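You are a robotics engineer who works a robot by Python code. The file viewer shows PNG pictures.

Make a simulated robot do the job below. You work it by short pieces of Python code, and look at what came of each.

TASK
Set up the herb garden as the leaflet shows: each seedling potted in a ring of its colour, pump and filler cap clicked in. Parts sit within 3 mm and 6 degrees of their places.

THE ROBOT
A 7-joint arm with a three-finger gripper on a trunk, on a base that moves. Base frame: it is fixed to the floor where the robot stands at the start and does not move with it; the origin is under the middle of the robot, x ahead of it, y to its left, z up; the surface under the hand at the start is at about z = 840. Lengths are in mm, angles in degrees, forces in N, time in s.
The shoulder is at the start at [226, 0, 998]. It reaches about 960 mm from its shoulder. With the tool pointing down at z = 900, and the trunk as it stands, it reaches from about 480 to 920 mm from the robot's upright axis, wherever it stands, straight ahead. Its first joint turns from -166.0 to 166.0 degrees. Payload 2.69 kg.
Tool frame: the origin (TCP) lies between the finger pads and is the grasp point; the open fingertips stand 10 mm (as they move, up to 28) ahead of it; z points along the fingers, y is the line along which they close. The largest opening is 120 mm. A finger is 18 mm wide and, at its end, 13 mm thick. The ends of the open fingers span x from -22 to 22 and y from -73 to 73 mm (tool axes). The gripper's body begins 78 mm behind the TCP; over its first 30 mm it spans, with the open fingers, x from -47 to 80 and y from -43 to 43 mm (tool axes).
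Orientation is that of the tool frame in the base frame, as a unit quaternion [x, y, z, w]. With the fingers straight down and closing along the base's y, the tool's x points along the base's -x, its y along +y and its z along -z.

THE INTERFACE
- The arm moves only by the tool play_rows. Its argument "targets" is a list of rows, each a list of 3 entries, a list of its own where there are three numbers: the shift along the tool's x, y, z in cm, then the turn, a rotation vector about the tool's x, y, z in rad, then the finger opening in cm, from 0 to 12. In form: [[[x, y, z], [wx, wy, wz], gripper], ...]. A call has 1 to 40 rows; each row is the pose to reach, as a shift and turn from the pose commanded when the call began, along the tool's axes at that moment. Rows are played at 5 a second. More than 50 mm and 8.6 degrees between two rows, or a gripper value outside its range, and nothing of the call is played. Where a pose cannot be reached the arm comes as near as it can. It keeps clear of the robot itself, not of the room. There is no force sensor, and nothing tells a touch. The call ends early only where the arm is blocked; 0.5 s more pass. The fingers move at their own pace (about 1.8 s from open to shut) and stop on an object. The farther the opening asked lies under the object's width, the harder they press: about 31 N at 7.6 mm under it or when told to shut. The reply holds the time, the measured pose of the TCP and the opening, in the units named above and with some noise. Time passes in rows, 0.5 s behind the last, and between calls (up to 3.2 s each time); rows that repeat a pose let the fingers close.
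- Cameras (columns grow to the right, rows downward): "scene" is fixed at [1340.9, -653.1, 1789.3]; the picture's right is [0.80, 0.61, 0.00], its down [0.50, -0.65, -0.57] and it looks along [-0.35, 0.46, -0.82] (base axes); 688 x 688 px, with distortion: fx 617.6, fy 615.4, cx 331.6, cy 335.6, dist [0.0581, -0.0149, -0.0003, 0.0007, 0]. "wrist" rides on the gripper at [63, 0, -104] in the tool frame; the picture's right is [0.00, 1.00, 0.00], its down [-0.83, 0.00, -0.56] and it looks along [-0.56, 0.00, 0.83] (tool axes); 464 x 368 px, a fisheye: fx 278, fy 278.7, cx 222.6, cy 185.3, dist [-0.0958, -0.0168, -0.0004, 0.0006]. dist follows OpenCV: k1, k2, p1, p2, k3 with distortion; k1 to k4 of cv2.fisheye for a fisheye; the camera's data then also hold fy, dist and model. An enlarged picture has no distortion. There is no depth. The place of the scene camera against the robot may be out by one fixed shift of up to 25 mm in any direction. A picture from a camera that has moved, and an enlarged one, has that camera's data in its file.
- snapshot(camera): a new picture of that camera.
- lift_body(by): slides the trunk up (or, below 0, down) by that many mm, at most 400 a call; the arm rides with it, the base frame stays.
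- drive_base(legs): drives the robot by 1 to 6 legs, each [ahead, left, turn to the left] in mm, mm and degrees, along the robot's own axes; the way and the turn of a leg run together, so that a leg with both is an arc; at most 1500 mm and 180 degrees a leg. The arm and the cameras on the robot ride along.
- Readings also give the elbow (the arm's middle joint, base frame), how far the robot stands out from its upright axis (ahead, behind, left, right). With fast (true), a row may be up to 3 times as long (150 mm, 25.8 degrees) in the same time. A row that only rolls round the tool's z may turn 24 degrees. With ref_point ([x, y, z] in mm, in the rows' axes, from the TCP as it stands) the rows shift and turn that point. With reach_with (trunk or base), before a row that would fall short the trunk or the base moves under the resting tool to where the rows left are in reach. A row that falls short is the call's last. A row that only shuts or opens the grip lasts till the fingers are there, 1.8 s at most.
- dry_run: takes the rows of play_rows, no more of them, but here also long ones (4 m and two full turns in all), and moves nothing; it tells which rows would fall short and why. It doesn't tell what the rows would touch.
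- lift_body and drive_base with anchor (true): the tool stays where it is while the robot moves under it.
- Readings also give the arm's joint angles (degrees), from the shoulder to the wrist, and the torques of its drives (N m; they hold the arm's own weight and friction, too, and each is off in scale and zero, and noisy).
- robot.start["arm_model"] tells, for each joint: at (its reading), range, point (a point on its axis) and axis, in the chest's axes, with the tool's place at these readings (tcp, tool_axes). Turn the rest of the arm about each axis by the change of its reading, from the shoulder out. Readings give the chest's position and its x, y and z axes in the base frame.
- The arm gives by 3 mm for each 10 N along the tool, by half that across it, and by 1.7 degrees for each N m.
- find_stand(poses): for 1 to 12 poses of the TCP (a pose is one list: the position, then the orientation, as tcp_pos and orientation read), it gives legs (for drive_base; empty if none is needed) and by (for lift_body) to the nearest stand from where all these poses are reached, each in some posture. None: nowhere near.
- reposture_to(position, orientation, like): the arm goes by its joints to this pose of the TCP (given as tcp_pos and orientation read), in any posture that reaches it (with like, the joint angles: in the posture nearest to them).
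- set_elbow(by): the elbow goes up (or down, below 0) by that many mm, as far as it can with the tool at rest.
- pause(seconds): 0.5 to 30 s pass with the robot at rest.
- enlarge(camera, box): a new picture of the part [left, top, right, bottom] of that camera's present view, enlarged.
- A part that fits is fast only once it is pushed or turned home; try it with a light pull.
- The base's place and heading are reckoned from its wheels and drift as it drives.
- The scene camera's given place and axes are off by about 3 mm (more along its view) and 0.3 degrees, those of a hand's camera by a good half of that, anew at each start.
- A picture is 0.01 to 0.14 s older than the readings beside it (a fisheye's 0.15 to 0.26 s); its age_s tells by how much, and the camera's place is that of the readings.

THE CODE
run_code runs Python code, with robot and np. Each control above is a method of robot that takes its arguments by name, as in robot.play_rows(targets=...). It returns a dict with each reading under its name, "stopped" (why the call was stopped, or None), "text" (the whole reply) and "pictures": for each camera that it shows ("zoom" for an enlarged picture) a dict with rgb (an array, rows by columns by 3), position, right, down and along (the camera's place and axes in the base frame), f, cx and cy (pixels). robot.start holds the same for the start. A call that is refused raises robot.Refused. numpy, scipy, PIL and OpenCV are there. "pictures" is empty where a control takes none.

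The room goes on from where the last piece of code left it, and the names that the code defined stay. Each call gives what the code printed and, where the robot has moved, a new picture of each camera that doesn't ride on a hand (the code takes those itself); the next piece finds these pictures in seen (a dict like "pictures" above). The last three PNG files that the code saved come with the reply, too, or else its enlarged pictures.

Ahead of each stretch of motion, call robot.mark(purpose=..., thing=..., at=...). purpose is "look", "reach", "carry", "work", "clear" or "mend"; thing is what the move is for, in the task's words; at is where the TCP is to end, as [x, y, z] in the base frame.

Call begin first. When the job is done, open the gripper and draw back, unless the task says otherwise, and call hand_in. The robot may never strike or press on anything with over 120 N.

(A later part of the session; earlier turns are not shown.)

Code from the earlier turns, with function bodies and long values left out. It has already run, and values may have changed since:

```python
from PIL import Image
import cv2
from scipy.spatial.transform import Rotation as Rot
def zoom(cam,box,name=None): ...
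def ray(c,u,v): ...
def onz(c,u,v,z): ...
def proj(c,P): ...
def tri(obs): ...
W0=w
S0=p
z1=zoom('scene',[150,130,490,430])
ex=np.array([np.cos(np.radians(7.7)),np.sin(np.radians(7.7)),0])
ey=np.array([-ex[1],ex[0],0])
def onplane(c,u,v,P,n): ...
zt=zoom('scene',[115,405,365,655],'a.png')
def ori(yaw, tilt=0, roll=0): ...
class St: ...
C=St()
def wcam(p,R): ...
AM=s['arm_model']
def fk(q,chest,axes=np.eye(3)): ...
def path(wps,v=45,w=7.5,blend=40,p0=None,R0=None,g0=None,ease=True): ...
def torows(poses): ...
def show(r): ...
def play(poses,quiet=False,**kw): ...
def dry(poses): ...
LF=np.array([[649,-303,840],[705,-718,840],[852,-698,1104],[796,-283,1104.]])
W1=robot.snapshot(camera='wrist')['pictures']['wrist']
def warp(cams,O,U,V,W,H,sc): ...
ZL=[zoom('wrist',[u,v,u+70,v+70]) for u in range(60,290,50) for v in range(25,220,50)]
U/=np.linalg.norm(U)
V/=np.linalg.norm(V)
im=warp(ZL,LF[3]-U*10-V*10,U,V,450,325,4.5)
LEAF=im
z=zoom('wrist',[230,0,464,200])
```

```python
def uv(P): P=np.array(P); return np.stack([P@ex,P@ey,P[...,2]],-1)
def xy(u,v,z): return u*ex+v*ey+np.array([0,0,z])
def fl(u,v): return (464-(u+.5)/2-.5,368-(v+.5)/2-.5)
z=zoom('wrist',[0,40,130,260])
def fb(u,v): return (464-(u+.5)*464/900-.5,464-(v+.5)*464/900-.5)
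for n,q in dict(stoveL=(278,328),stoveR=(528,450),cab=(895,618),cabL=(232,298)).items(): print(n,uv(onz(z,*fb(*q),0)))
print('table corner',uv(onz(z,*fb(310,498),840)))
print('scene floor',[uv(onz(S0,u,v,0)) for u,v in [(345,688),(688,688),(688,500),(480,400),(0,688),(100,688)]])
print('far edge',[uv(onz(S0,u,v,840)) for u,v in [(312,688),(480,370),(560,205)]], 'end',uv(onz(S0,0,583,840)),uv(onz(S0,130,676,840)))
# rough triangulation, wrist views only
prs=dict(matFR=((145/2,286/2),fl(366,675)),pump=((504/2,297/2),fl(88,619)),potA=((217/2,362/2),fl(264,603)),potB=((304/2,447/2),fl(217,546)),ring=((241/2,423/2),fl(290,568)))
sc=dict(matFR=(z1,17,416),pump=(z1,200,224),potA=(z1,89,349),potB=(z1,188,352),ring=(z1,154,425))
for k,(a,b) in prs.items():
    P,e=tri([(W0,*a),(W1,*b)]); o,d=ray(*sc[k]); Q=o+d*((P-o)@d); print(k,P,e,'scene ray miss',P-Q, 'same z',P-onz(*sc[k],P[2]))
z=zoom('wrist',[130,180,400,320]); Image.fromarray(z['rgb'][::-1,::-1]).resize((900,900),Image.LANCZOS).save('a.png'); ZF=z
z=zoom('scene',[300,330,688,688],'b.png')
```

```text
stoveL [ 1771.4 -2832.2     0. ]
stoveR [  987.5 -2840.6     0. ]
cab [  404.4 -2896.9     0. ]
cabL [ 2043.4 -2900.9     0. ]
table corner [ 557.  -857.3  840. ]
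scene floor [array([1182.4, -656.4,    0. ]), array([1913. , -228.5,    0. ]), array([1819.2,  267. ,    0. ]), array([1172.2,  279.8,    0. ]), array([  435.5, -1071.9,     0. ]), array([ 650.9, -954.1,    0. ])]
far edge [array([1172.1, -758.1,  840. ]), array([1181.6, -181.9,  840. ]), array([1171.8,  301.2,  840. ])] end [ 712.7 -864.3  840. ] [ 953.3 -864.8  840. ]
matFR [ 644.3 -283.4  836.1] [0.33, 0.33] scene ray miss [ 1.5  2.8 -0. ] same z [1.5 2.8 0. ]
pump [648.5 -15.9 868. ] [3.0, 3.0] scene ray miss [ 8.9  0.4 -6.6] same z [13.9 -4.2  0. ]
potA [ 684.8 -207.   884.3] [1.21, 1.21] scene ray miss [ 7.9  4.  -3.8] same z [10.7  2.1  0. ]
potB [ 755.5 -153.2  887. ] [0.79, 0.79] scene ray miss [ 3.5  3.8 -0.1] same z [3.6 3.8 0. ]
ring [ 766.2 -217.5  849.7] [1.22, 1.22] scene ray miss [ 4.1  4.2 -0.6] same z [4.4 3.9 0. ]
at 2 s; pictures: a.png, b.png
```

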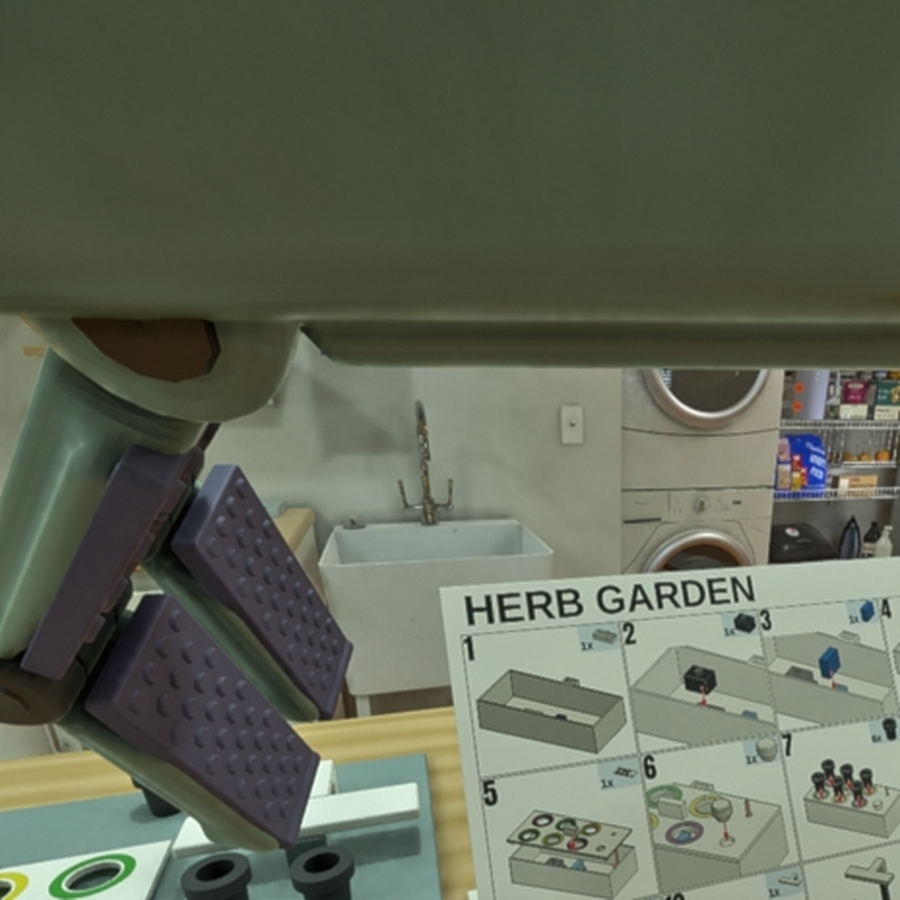

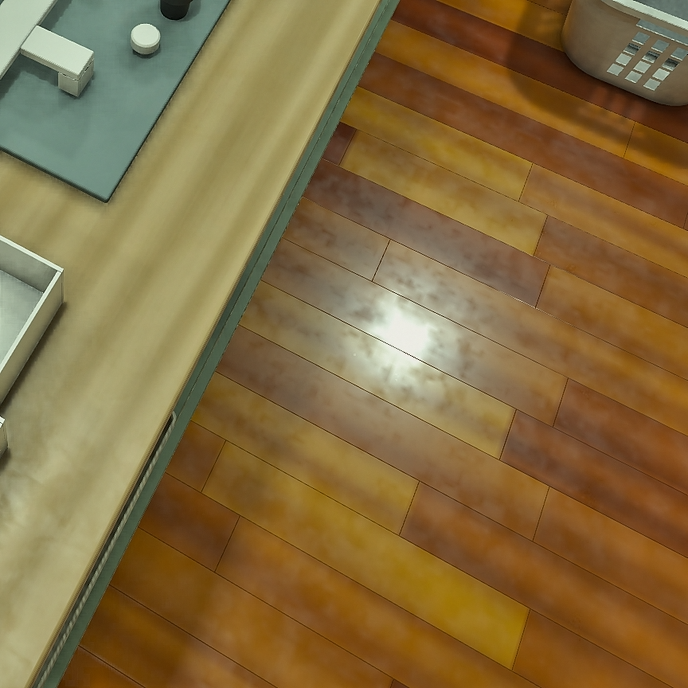

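```python
boxes=dict(pump=[195,175,310,290],float=[275,135,390,250],lidN=[325,170,440,285],lidS=[280,205,395,320],filt=[375,170,490,285],cap=[325,260,440,375],lamp=[255,265,370,380],pots=[170,245,285,360],pots2=[215,240,330,355],seed=[240,180,355,295],
 tankN=[235,405,350,520],tankM=[210,465,325,580],tankS=[130,540,245,655],matE=[300,320,415,435],tankW=[135,470,250,585],tankE=[205,520,320,635])
ZS={k:zoom('scene',b) for k,b in boxes.items()}
for k in ['float','lidN','lidS']: Image.fromarray(ZS[k]['rgb']).resize((1032,1032),Image.BICUBIC).save(k+'.png')
```

```text
at 2 s; pictures: float.png, lidN.png, lidS.png
```

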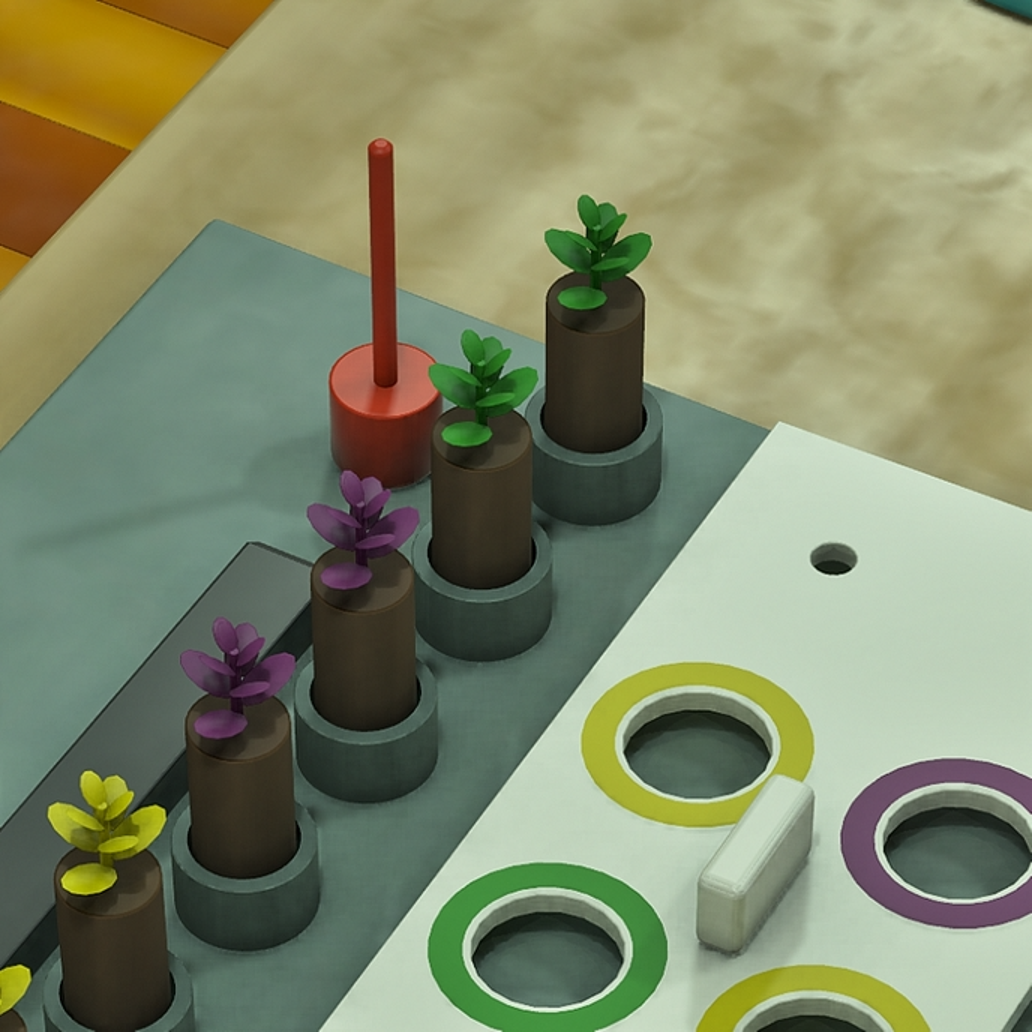

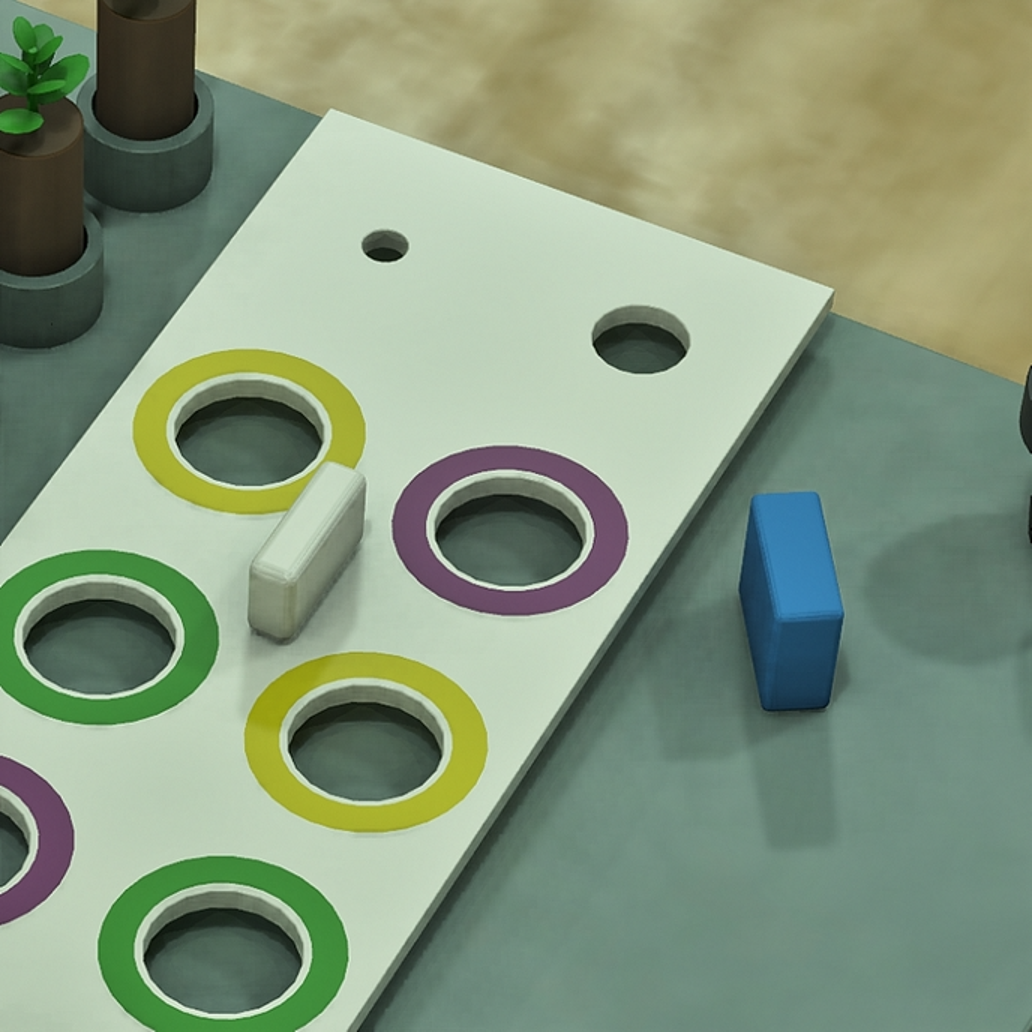

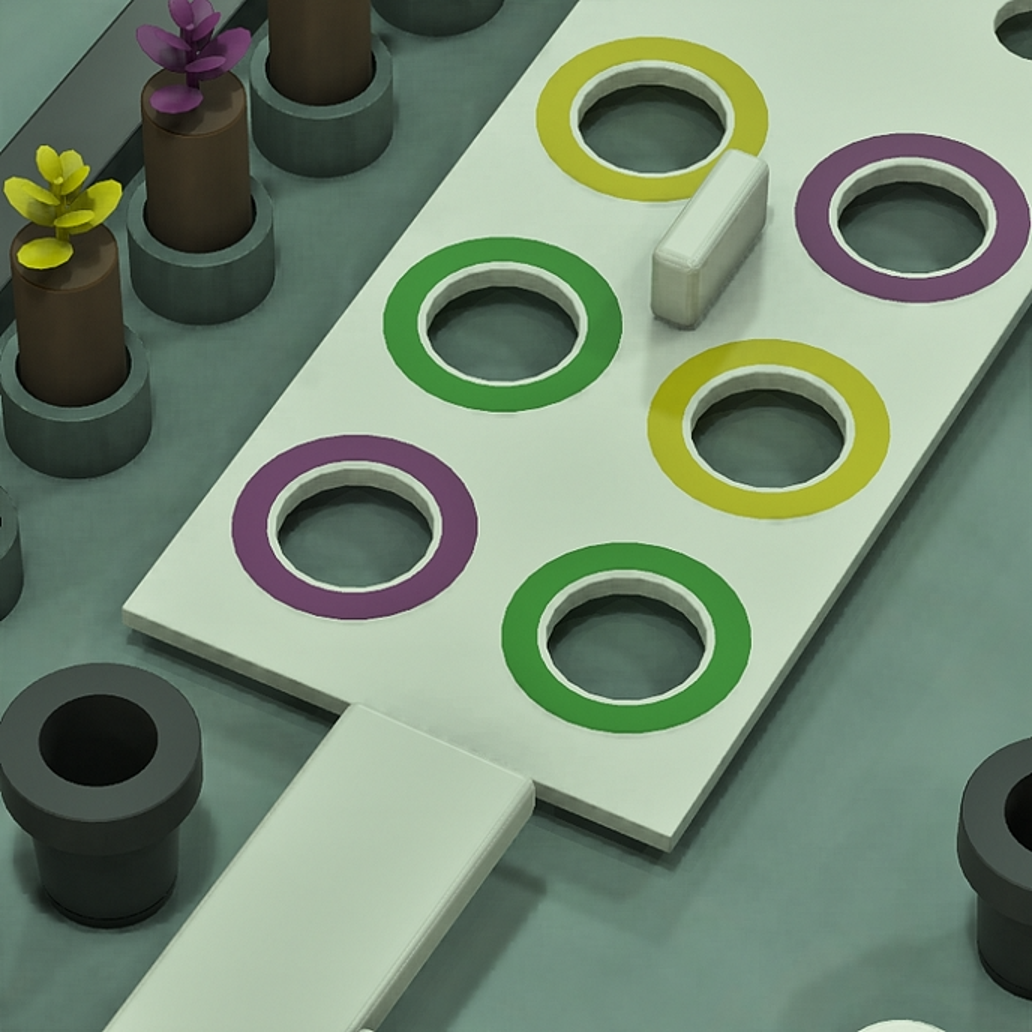

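```python
rough=dict(pump=(200,232,872),float=(339,135,865),filt=(533,247,870),lid=(424,237,868),cap=(467,436,862),lampneck=(368,450,880),
 P1=(89,349,885),P2=(188,352,885),P3=(284,358,885),P4=(229,404,885),P5=(503,374,885),P6=(607,208,885),
 Y1=(246,284,890),Y2=(278,246,890),V1=(306,211,890),V2=(334,178,890),G1=(361,146,890),G2=(387,114,890),postS=(202,312,853),postN=(319,176,853))
RP={k:uv(onz(z1,*v)) for k,v in rough.items()}
for k,v in dict(fpump=(428,249,850),ffilt=(359,355,850),ffloat=(295,569,852),sock=(481,388,902),cNW=(402,33,902),cNE=(606,143,902),cSE=(291,657,902),cSW=(64,506,902)).items(): RP[k]=uv(onz(zt,*v))
for k,v in RP.items(): print(k,v)
from scipy.optimize import least_squares
LO=np.array(AM['range'])[:,0];HI=np.array(AM['range'])[:,1]
def ik(p,R,chest,axes,q0,wq=.02):
    def f(q):
        P,M=fk(q,chest,axes)
        return np.r_[P[-1]-p,200*Rot.from_matrix(M@R.as_matrix().T).as_rotvec(),wq*(q-q0)]
    r=least_squares(f,np.clip(q0,LO+1,HI-1),bounds=(LO+.5,HI-.5),max_nfev=60)
    return r.x,np.linalg.norm(r.fun[:6])
def stand(u,v,h,zc=1036):
    a=np.radians(h); ax=np.array([[np.cos(a),np.sin(a),0],[-np.sin(a),np.cos(a),0],[0,0,1]])
    return np.array([u,v,zc])+123*ax[0],ax
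ch,ax=stand(1505,-230,180)
q0=np.array([-30,115,50,90,50,90,100.])
for k,v in RP.items():
    out=[]
    for dz in (0,130):
        q,e=ik(v+[0,0,dz],ori(180),ch,ax,q0); out.append((round(e,1),q.round(0)))
    print(k,round(np.linalg.norm((v-ch-100*ax[0])[:2])),out)
```

```text
pump [ 636.4 -109.3  872. ]
float [680.8  95.  865. ]
filt [940.1  41.5 870. ]
lid [836.6   1.1 868. ]
cap [ 987.4 -197.   862. ]
lampneck [ 922.9 -266.4  880. ]
P1 [ 640.5 -297.9  885. ]
P2 [ 723.1 -255.1  885. ]
P3 [ 804.8 -216.9  885. ]
P4 [ 789.9 -287.4  885. ]
P5 [ 990.4 -133.2  885. ]
P6 [987.1 114.7 885. ]
Y1 [ 726.4 -159.7  890. ]
Y2 [ 726.3 -101.2  890. ]
V1 [725.  -45.5 890. ]
V2 [725.1  10.3 890. ]
G1 [725.   66.6 890. ]
G2 [724.  124.9 890. ]
postS [ 687.7 -185.4  853. ]
postN [688.2  39.4 853. ]
fpump [ 983.2 -566.   850. ]
ffilt [ 983.1 -635.4  850. ]
ffloat [1016.7 -742.6  852. ]
sock [1061.2 -629.1  902. ]
cNW [ 913.8 -478.7  902. ]
cNE [1050.6 -479.9  902. ]
cSE [1049.5 -779.6  902. ]
cSW [ 912.8 -779.7  902. ]
pump 657 [(np.float64(0.0), array([-19.,  98.,  91.,  59.,  83.,  93., 140.])), (np.float64(0.0), array([-14., 107.,  86.,  48.,  80., 104., 145.]))]
float 683 [(np.float64(0.0), array([  4.,  97.,  92.,  48.,  84.,  93., 128.])), (np.float64(0.1), array([ 11., 106.,  88.,  33.,  83., 104., 135.]))]
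filt 437 [(np.float64(0.0), array([-21., 106.,  89., 116.,  75.,  84.,  85.])), (np.float64(0.0), array([-22., 116.,  77., 108.,  62.,  93.,  90.]))]
lid 502 [(np.float64(0.0), array([-24., 102.,  90., 102.,  78.,  87., 102.])), (np.float64(0.0), array([-24., 111.,  80.,  95.,  68.,  98., 105.]))]
cap 296 [(np.float64(0.0), array([-66., 103.,  82., 142.,  76.,  85., 104.])), (np.float64(0.0), array([-64., 103.,  60., 133.,  59., 102., 104.]))]
lampneck 361 [(np.float64(0.0), array([-72., 101.,  81., 130.,  76.,  89., 122.])), (np.float64(0.0), array([-68., 102.,  62., 121.,  65., 107., 121.]))]
P1 645 [(np.float64(0.0), array([-38.,  99.,  90.,  63.,  82.,  94., 155.])), (np.float64(0.0), array([-33., 108.,  84.,  51.,  79., 105., 159.]))]
P2 560 [(np.float64(0.0), array([-47., 100.,  88.,  88.,  80.,  92., 139.])), (np.float64(0.0), array([-45., 108.,  79.,  79.,  74., 104., 141.]))]
P3 477 [(np.float64(0.0), array([-53., 102.,  86., 107.,  77.,  90., 126.])), (np.float64(0.0), array([-51., 108.,  73.,  99.,  69., 103., 127.]))]
P4 495 [(np.float64(0.0), array([-59., 101.,  86., 103.,  78.,  91., 135.])), (np.float64(0.0), array([-57., 107.,  73.,  95.,  71., 105., 137.]))]
P5 307 [(np.float64(0.0), array([-54., 106.,  79., 139.,  71.,  85.,  95.])), (np.float64(0.0), array([-54., 110.,  60., 129.,  55.,  99.,  97.]))]
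P6 454 [(np.float64(0.0), array([ -8., 107.,  89., 112.,  73.,  85.,  77.])), (np.float64(0.0), array([ -9., 119.,  79., 103.,  60.,  93.,  82.]))]
Y1 560 [(np.float64(0.0), array([-37., 101.,  88.,  88.,  79.,  92., 129.])), (np.float64(0.0), array([-35., 109.,  79.,  79.,  73., 104., 132.]))]
Y2 570 [(np.float64(0.0), array([-30., 101.,  89.,  85.,  79.,  92., 125.])), (np.float64(0.0), array([-28., 110.,  81.,  76.,  73., 103., 128.]))]
V1 587 [(np.float64(0.0), array([-23., 101.,  90.,  81.,  79.,  92., 121.])), (np.float64(0.0), array([-20., 110.,  82.,  71.,  73., 103., 125.]))]
V2 607 [(np.float64(0.0), array([-15., 101.,  90.,  75.,  80.,  93., 119.])), (np.float64(0.0), array([-11., 110.,  84.,  65.,  74., 104., 123.]))]
G1 631 [(np.float64(0.0), array([ -6., 100.,  90.,  68.,  81.,  93., 118.])), (np.float64(0.0), array([ -2., 109.,  85.,  56.,  76., 104., 123.]))]
G2 661 [(np.float64(0.0), array([  4.,  99.,  91.,  57.,  82.,  94., 119.])), (np.float64(0.0), array([ 10., 108.,  87.,  43.,  80., 106., 125.]))]
postS 596 [(np.float64(0.0), array([-36.,  98.,  92.,  80.,  82.,  90., 136.])), (np.float64(0.0), array([-33., 106.,  83.,  72.,  76., 101., 139.]))]
postN 652 [(np.float64(0.0), array([ -7.,  97.,  92.,  62.,  83.,  91., 125.])), (np.float64(0.0), array([ -3., 106.,  87.,  52.,  79., 102., 129.]))]
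fpump 450 [(np.float64(0.0), array([-106.,   95.,   86.,  114.,   83.,   91.,  171.])), (np.float64(0.0), array([-101.,   95.,   67.,  107.,   78.,  110.,  171.]))]
ffilt 504 [(np.float64(29.1), array([-105.,   92.,   85.,  107.,   90.,   95.,  171.])), (np.float64(30.1), array([-99.,  91.,  65., 100.,  86., 114., 171.]))]
ffloat 577 [(np.float64(75.3), array([-108.,  104.,   96.,  101.,   90.,   81.,  171.])), (np.float64(85.3), array([-105.,   96.,   70.,   93.,   90.,  108.,  171.]))]
sock 456 [(np.float64(34.7), array([-112.,   84.,   70.,  114.,   90.,  112.,  171.])), (np.float64(37.3), array([-111.,   98.,   61.,  106.,   76.,  114.,  171.]))]
cNW 444 [(np.float64(0.0), array([-91.,  98.,  80., 113.,  79.,  96., 157.])), (np.float64(0.0), array([-85.,  99.,  62., 104.,  73., 114., 156.]))]
cNE 341 [(np.float64(0.0), array([-112.,   90.,   72.,  132.,   78.,  104.,  158.])), (np.float64(0.0), array([-107.,   98.,   55.,  122.,   63.,  114.,  157.]))]
cSE 597 [(np.float64(97.4), array([-112.,  105.,   91.,   99.,   90.,   84.,  171.])), (np.float64(109.6), array([-107.,   98.,   66.,   89.,   90.,  111.,  171.]))]
cSW 662 [(np.float64(90.8), array([-94., 104.,  93.,  83.,  90.,  84., 171.])), (np.float64(104.9), array([-92., 104.,  75.,  77.,  90., 100., 171.]))]
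at 2 s; pictures: none, as the robot has not moved
```

```python
def sync(r):
    C.last=r; C.p=np.array(r['tcp_pos'],float); C.R=Rot.from_quat(r['orientation'])
    b=r['robot x, y, heading']; print('base',b,'uv',uv([b[0],b[1],0])[:2],'head',round(b[2]-7.7,1),'out',r['stands out'],'stopped',r['stopped'],'tcp',r['tcp_pos'],'t',r['time'])
def snap(name='w.png',flip=True):
    w=robot.snapshot(camera='wrist')['pictures']['wrist']
    if name: Image.fromarray(w['rgb'][::-1,::-1] if flip else w['rgb']).resize((928,736),Image.LANCZOS).save(name)
    return w
robot.mark(purpose='reach',thing='pump (round the table to the side where the tank is free)',at=[round(float(a)) for a in xy(1200,-1010,1195)])
r=robot.lift_body(by=37); sync(r)
r=robot.drive_base(legs=[[108,-692,7.6],[0,-1257,90]]); sync(r)
W2=snap()
```

```text
base [4.4, -2.2, 0.1] uv [ 4.1 -2.8] head -7.6 out [594.0, 306.0, 306.0, 414.0] stopped None tcp [490.8, -338.2, 1193.6] t 3.0
base [1062.8, -1405.3, 96.9] uv [  864.9 -1535. ] head 89.2 out [594.0, 306.0, 306.0, 414.0] stopped None tcp [1338.4, -875.9, 1192.6] t 18.2
at 18 s; pictures: scene, w.png
```

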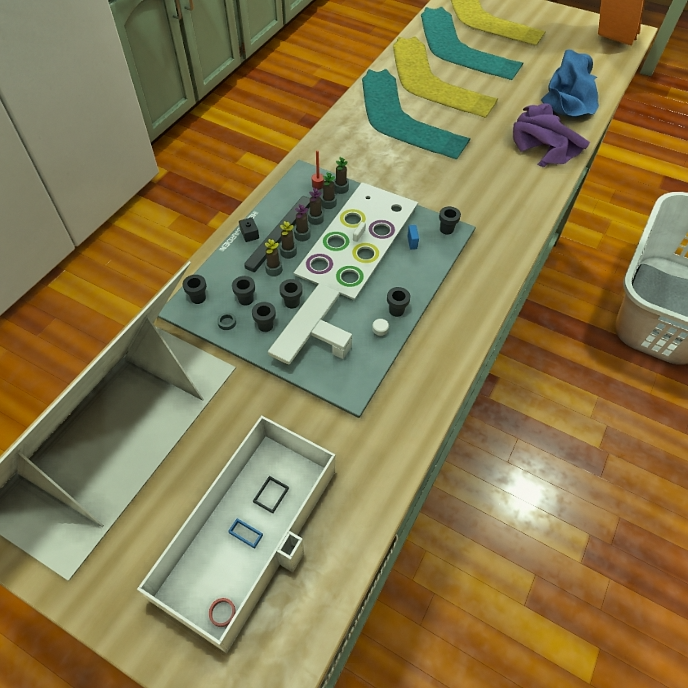

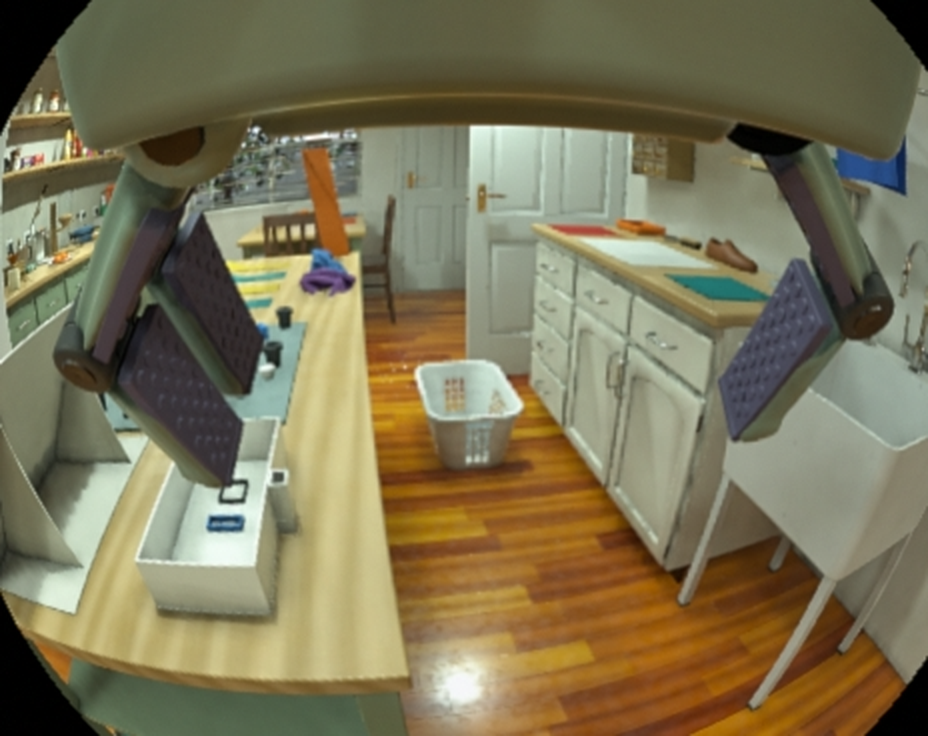

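```python
for n,q in dict(leg1=(683,603),leg2=(755,706),cab1=(668,568),cab2=(562,432),basket=(470,470),legb=(845,650)).items(): print(n,uv(onz(W2,*fl(*q),0)))
for n,q in dict(corner=(410,678),edge=(365,330),tankSE=(272,612),tankSW=(160,609),mat=(284,424),matN=(306,324)).items(): print(n,uv(onz(W2,*fl(*q),840)))
print('sink rim',[uv(onz(W2,*fl(890,445),z)) for z in (750,850,900)], 'counter',uv(onz(W2,*fl(715,318),900)))
print(uv(onz(S0,223,651,840)),uv(onz(z1,424,619,840)),uv(onz(z1,658,236,840)))
z=zoom('wrist',[0,0,200,200]); Image.fromarray(z['rgb'][::-1,::-1]).resize((900,900),Image.LANCZOS).save('a.png')
ZW2=zoom('wrist',[300,50,410,170]); Image.fromarray(ZW2['rgb'][::-1,::-1]).resize((928,928),Image.LANCZOS).save('b.png')
```

```text
leg1 [2061.7 -222.8    0. ]
leg2 [2073.  -721.1    0. ]
cab1 [2091.3  -49.     0. ]
cab2 [2047.8  940.7    0. ]
basket [1567.1  707.5    0. ]
legb [2491.1 -719.4    0. ]
corner [1191.  -878.9  840. ]
edge [1183.    51.6  840. ]
tankSE [1062.6 -787.7  840. ]
tankSW [ 930.2 -794.3  840. ]
mat [1043.1 -384.5  840. ]
matN [1037.6  125.9  840. ]
sink rim [array([2264.9, -599.8,  750. ]), array([2046.5, -712.5,  850. ]), array([1937.3, -768.8,  900. ])] counter [1976.3 -143.6  900. ]
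[1044.1 -780.6  840. ] [1036.8 -370.7  840. ] [1037.8  149.5  840. ]
at 18 s; pictures: a.png, b.png
```

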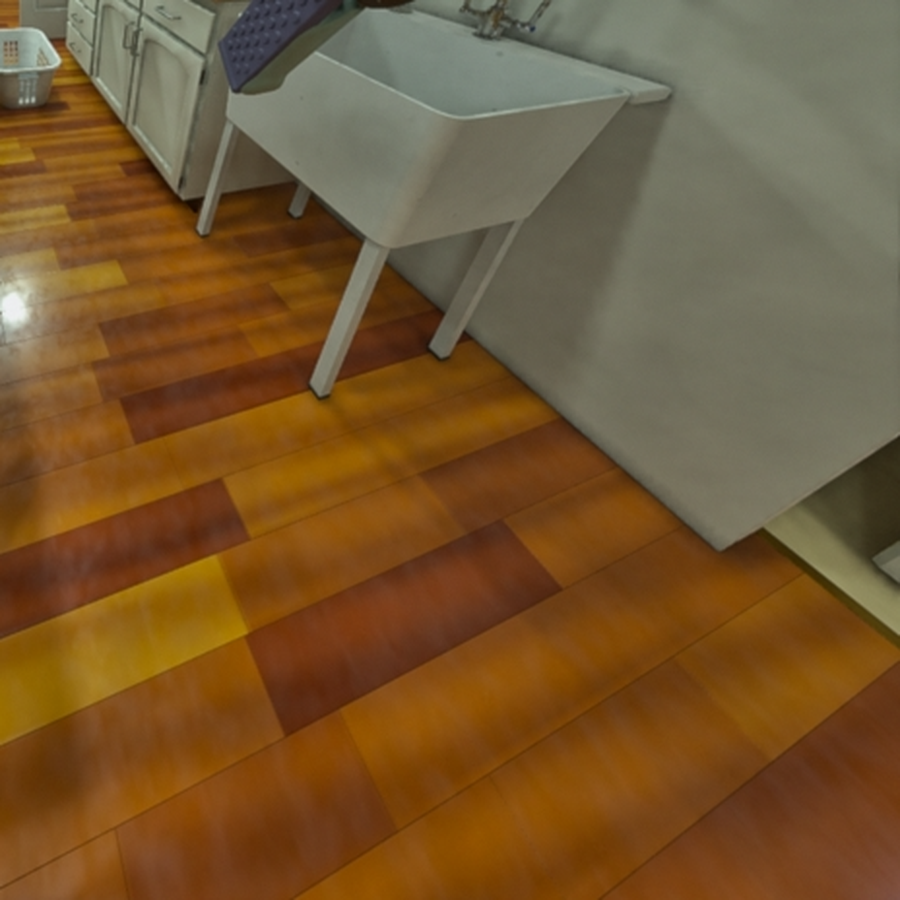

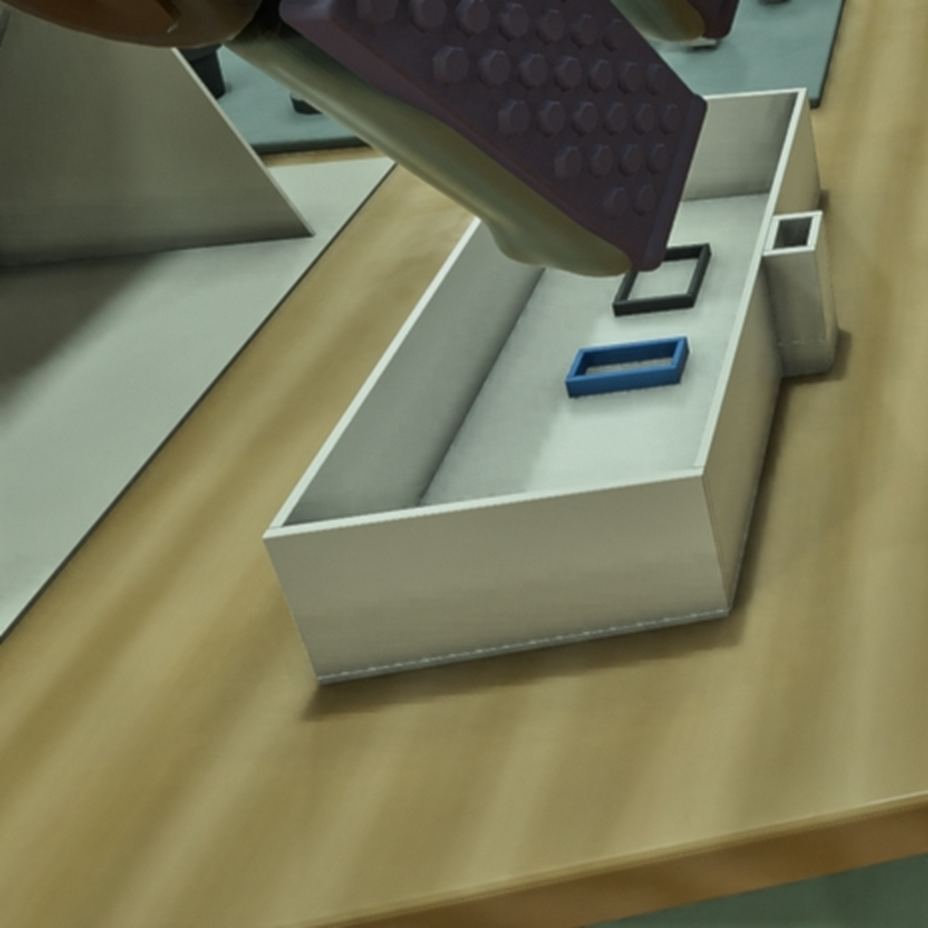

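```python
def leg(a,b):
    th=np.radians(b[2]-a[2]); h=np.radians(a[2]); D=np.array([[np.cos(h),np.sin(h)],[-np.sin(h),np.cos(h)]])@(np.array(b[:2])-np.array(a[:2]))
    V=np.eye(2) if abs(th)<1e-6 else np.array([[np.sin(th),-(1-np.cos(th))],[1-np.cos(th),np.sin(th)]])/th
    return [round(float(x),1) for x in np.r_[np.linalg.solve(V,D),b[2]-a[2]]]
legs=[leg((864.9,-1535,89.2),(1605,-1180,180.3)),leg((1605,-1180,180.3),(1585,-210,180.3))]; print(legs)
robot.mark(purpose='reach',thing='pump (along the table to the work stand)',at=[round(float(a)) for a in xy(1095,130,1193)])
r=robot.drive_base(legs=legs); sync(r)
W3=snap()
```

```text
[[-299.5, -863.7, 91.1], [14.9, -970.1, 0.0]]
base [1606.2, 30.5, -170.4] uv [1595.8 -185. ] head -178.1 out [594.0, 306.0, 306.0, 414.0] stopped None tcp [1065.5, 284.1, 1193.7] t 32.9
at 33 s; pictures: scene, w.png
```

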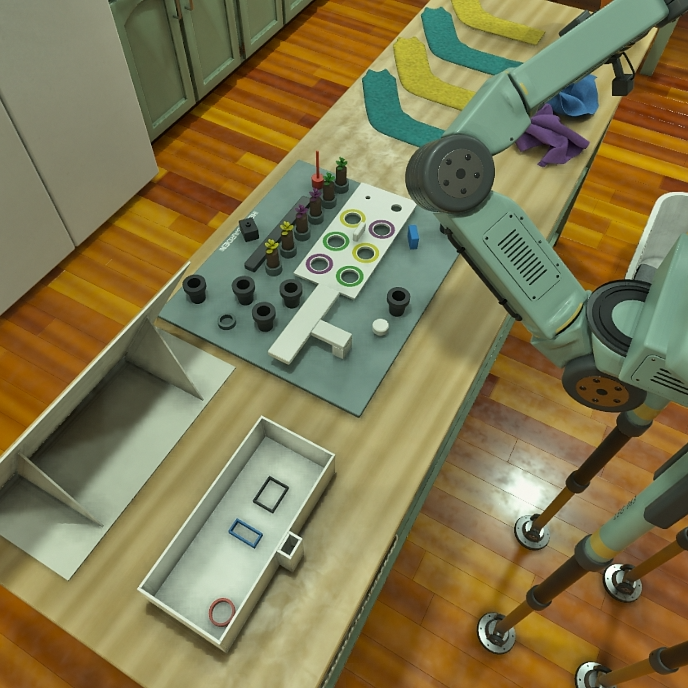

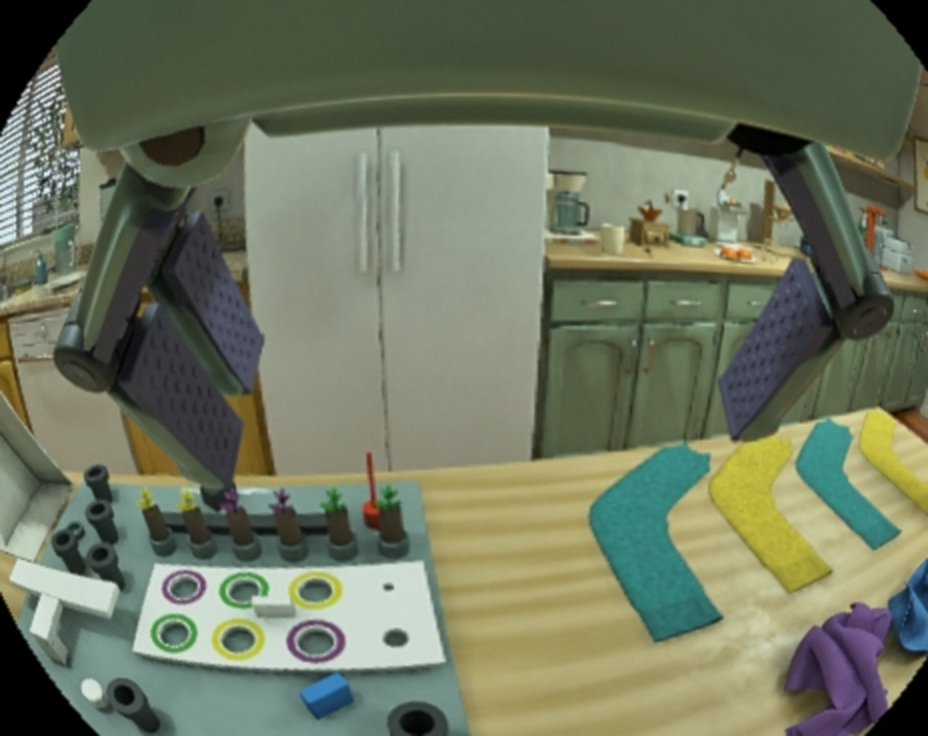

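```python
def up(k,u,v,s=1.5): return (ZS[k],(u+.5)/s-.5,(v+.5)/s-.5)
A={'NW':(up('lidN',331,109),(423,562)),'NE':(up('lidN',833,289),(444,661)),'SW':(up('lidS',123,607),(155,565)),'SE':(up('lidS',670,838),(134,651)),'sm':(up('lidN',385,246),(388,587)),'big':(up('lidN',641,339),(396,637))}
for k,(a,b) in A.items(): print(k,uv(onz(*a,850)),uv(onz(W3,*fl(*b),850)))
print('feet',[uv(onz(seen['scene'],*q,15)) for q in [(532,531),(497,633),(623,582),(594,680)]])
ZW3=[zoom('wrist',[u,v,u+78,v+78]) for u,v in [(225,20),(280,20),(335,20),(225,75),(280,75),(335,75)]]
```

```text
NW [765.9 145.8 850. ] [778.1 140.5 850. ]
NE [902.6 149.  850. ] [914.8 146.  850. ]
SW [ 773.1 -157.8  850. ] [ 793.3 -168.   850. ]
SE [ 910.6 -155.2  850. ] [ 930.  -160.4  850. ]
sm [800.7 108.5 850. ] [813.4 102.5 850. ]
big [869.7 110.2 850. ] [881.9 106.5 850. ]
feet [array([1457.8,  -55.4,   15. ]), array([1464.9, -354.1,   15. ]), array([1711.9,  -64.8,   15. ]), array([1707.5, -332.8,   15. ])]
at 33 s; pictures: 075_zoom.png, 076_zoom.png, 077_zoom.png
```

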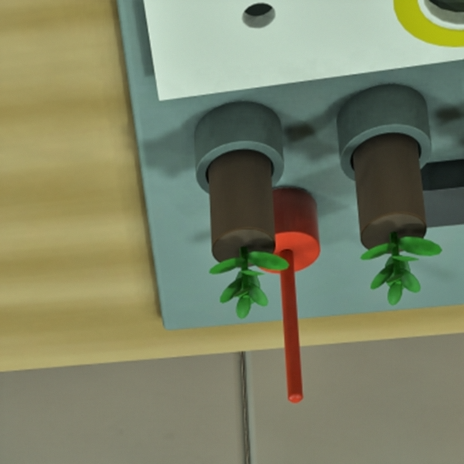

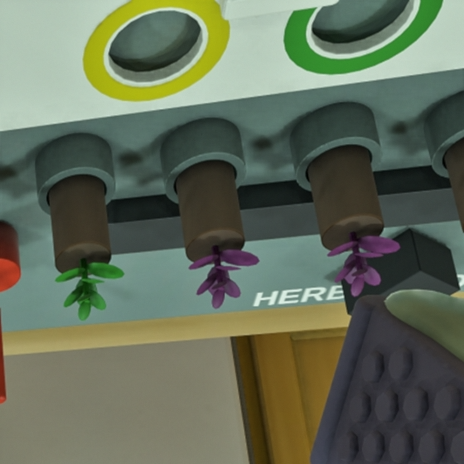

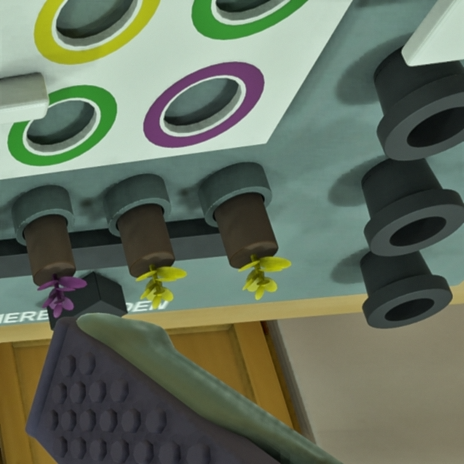

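```python
r=robot.drive_base(legs=[[68,0,0]]); sync(r); print(r['text'])
W4=snap(None)
ZW4=[zoom('wrist',[u,v,u+78,v+78]) for u,v in [(225,10),(280,10),(335,10),(225,65),(280,65),(335,65)]]
ch,ax=stand(1511,-200,180.6)
q0=np.array([30,105,-85,90,-80,90,0.])
for k,v in RP.items():
    q,e=ik(v,ori(180),ch,ax,q0); print(k,round(np.linalg.norm((v-ch-100*ax[0])[:2])),round(e,1),q.round(0),fk(q,ch,ax)[0][3])
Image.fromarray(W4['rgb'][::-1,::-1]).resize((928,736),Image.LANCZOS).save('w.png')
```

```text
base [1536.0, 22.0, -170.2] uv [1525.1 -184. ] head -177.9 out [594.0, 306.0, 306.0, 414.0] stopped None tcp [997.3, 273.8, 1192.1] t 34.2
time: 34.2
tcp_pos: [997.3, 273.8, 1192.1]
orientation: [0.956, -0.013, -0.293, -0.013]
opening: 120.1
joint angles: [-3.8, 123.7, 54.1, 106.3, 81.2, 115.1, 83.8]
joint torques: [0.12, 12.04, -7.05, -5.17, 0.81, 0.06, 0.06]
elbow: [1029.1, -57.6, 1249.9]
trunk travel left (down, up): [-612.0, 2.0]
robot x, y, heading: [1536.0, 22.0, -170.2]
stands out: [594.0, 306.0, 306.0, 414.0]
chest position: [1412.9, 0.8, 1033.0]
chest axes: [[-0.9858, -0.168, -0.0003], [0.168, -0.9858, 0.0], [-0.0003, 0.0, 1.0]]
pump 658 0.0 [  38.   97.  -89.   59.  -85.   94. -159.] [ 983.5  -11.5 1077.7]
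float 676 19.7 [  56.   95.  -87.   60.  -90.   93. -171.] [1056.2   73.8 1066.7]
filt 425 0.0 [  94.   91.  -80.  118.  -84.   98. -155.] [1277.7  159.  1049.7]
lid 495 0.0 [  77.   94.  -83.  104.  -84.   95. -152.] [1169.4  138.1 1066.6]
cap 301 0.0 [  72.   89.  -77.  141.  -81.   99. -109.] [1137.7  126.7 1038.3]
lampneck 371 0.0 [  55.   93.  -78.  128.  -80.   98. -105.] [1049.2   68.2 1061.1]
P1 655 0.0 [  22.   98.  -88.   60.  -84.   95. -142.] [ 943.4 -103.4 1084.5]
P2 567 0.0 [  39.   97.  -85.   86.  -83.   95. -131.] [ 985.8   -9.2 1083.4]
P3 483 0.0 [  52.   96.  -82.  106.  -82.   96. -125.] [1038.    56.1 1075.9]
P4 505 0.0 [  42.   96.  -83.  101.  -82.   96. -119.] [ 996.4    7.1 1080.7]
P5 306 0.0 [  81.   85.  -71.  139.  -79.  106. -120.] [1194.2  146.4 1014.9]
P6 437 0.0 [ 104.   90.  -77.  115.  -84.  102. -168.] [1338.5  155.8 1045. ]
Y1 563 0.0 [  49.   97.  -84.   87.  -83.   96. -140.] [1024.4   41.  1083.1]
Y2 571 0.0 [  54.   97.  -84.   85.  -84.   96. -147.] [1046.1   62.6 1082.6]
V1 584 0.0 [  57.   97.  -85.   82.  -84.   96. -154.] [1062.8   76.9 1082.7]
V2 602 0.0 [  60.   97.  -85.   77.  -84.   96. -162.] [1076.1   87.1 1083.1]
G1 624 0.0 [  61.   97.  -86.   70.  -84.   96. -170.] [1083.5   92.2 1083.9]
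G2 652 20.2 [  64.   95.  -84.   67.  -90.   96. -171.] [1094.8  101.3 1073. ]
postS 601 0.0 [  42.   95.  -89.   78.  -85.   92. -142.] [ 994.3    5.9 1071.2]
postN 647 0.0 [  55.   95.  -90.   64.  -85.   93. -170.] [1048.4   66.7 1069.2]
fpump 475 0.0 [  5.  97. -88. 109. -83.  90. -76.] [ 929.  -208.4 1080.3]
ffilt 530 0.0 [ -6.  97. -89.  97. -83.  90. -77.] [ 936.5 -276.7 1078.6]
ffloat 605 0.0 [-24.  96. -90.  77. -84.  91. -78.] [ 977.2 -383.2 1075.5]
sock 483 0.0 [ -8. 100. -83. 105. -78.  94. -65.] [ 943.5 -288.6 1104.9]
cNW 465 0.0 [ 19.  98. -81. 109. -79.  96. -89.] [ 940.2 -120.6 1093.1]
cNE 365 0.0 [ 16.  98. -77. 128. -75.  95. -66.] [ 936.7 -139.2 1094.8]
cSE 625 0.0 [-32. 100. -88.  69. -82.  95. -78.] [1007.7 -422.4 1098.2]
cSW 689 0.0 [ -35.   99.  -90.   43.  -84.   97. -101.] [1018.  -436.4 1092.1]
at 34 s; pictures: scene, w.png
```

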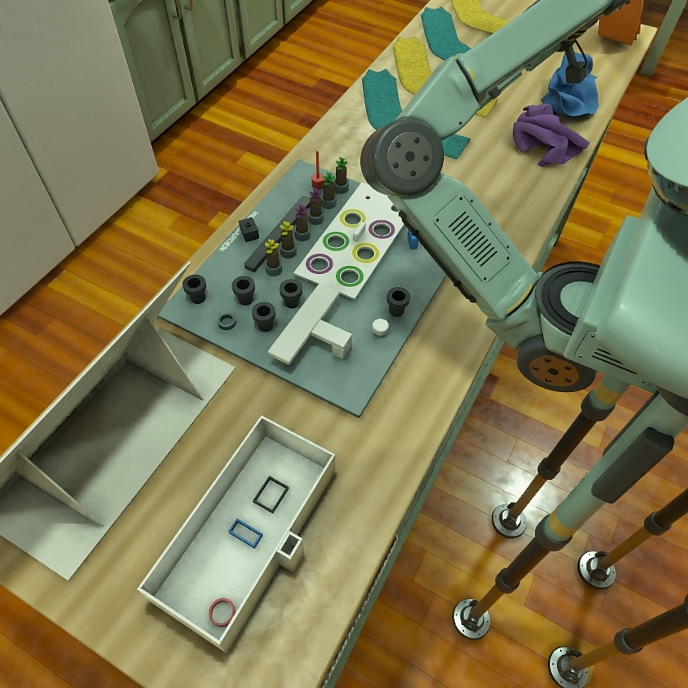

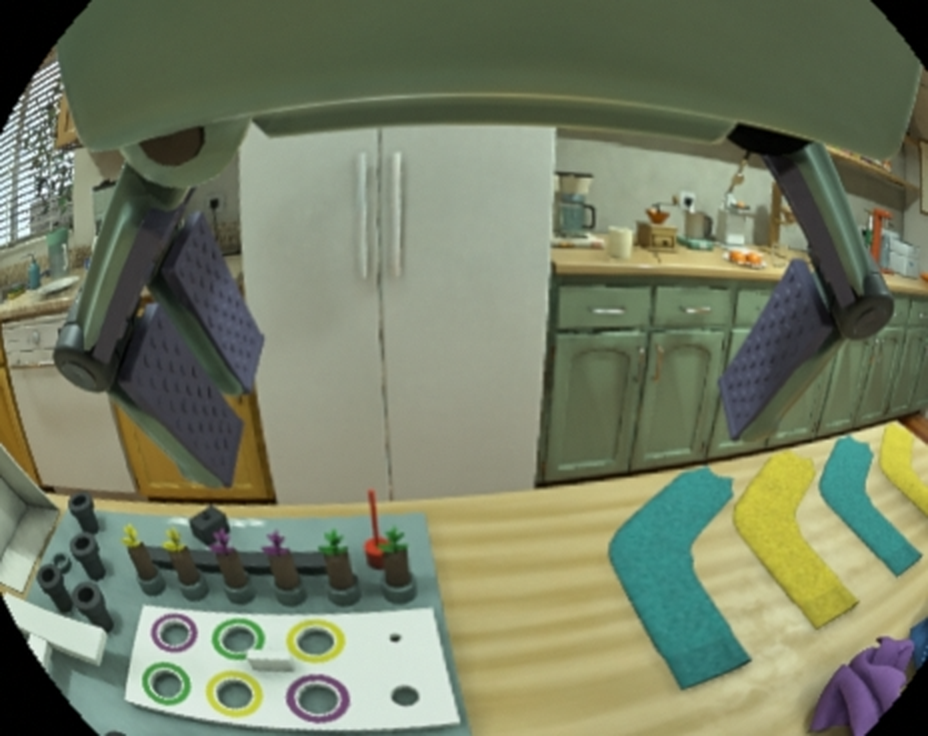

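```python
for k in ['pump','cap','lamp']: Image.fromarray(ZS[k]['rgb']).resize((1032,1032),Image.BICUBIC).save(k+'.png')
```

```text
at 34 s; pictures: pump.png, cap.png, lamp.png
```

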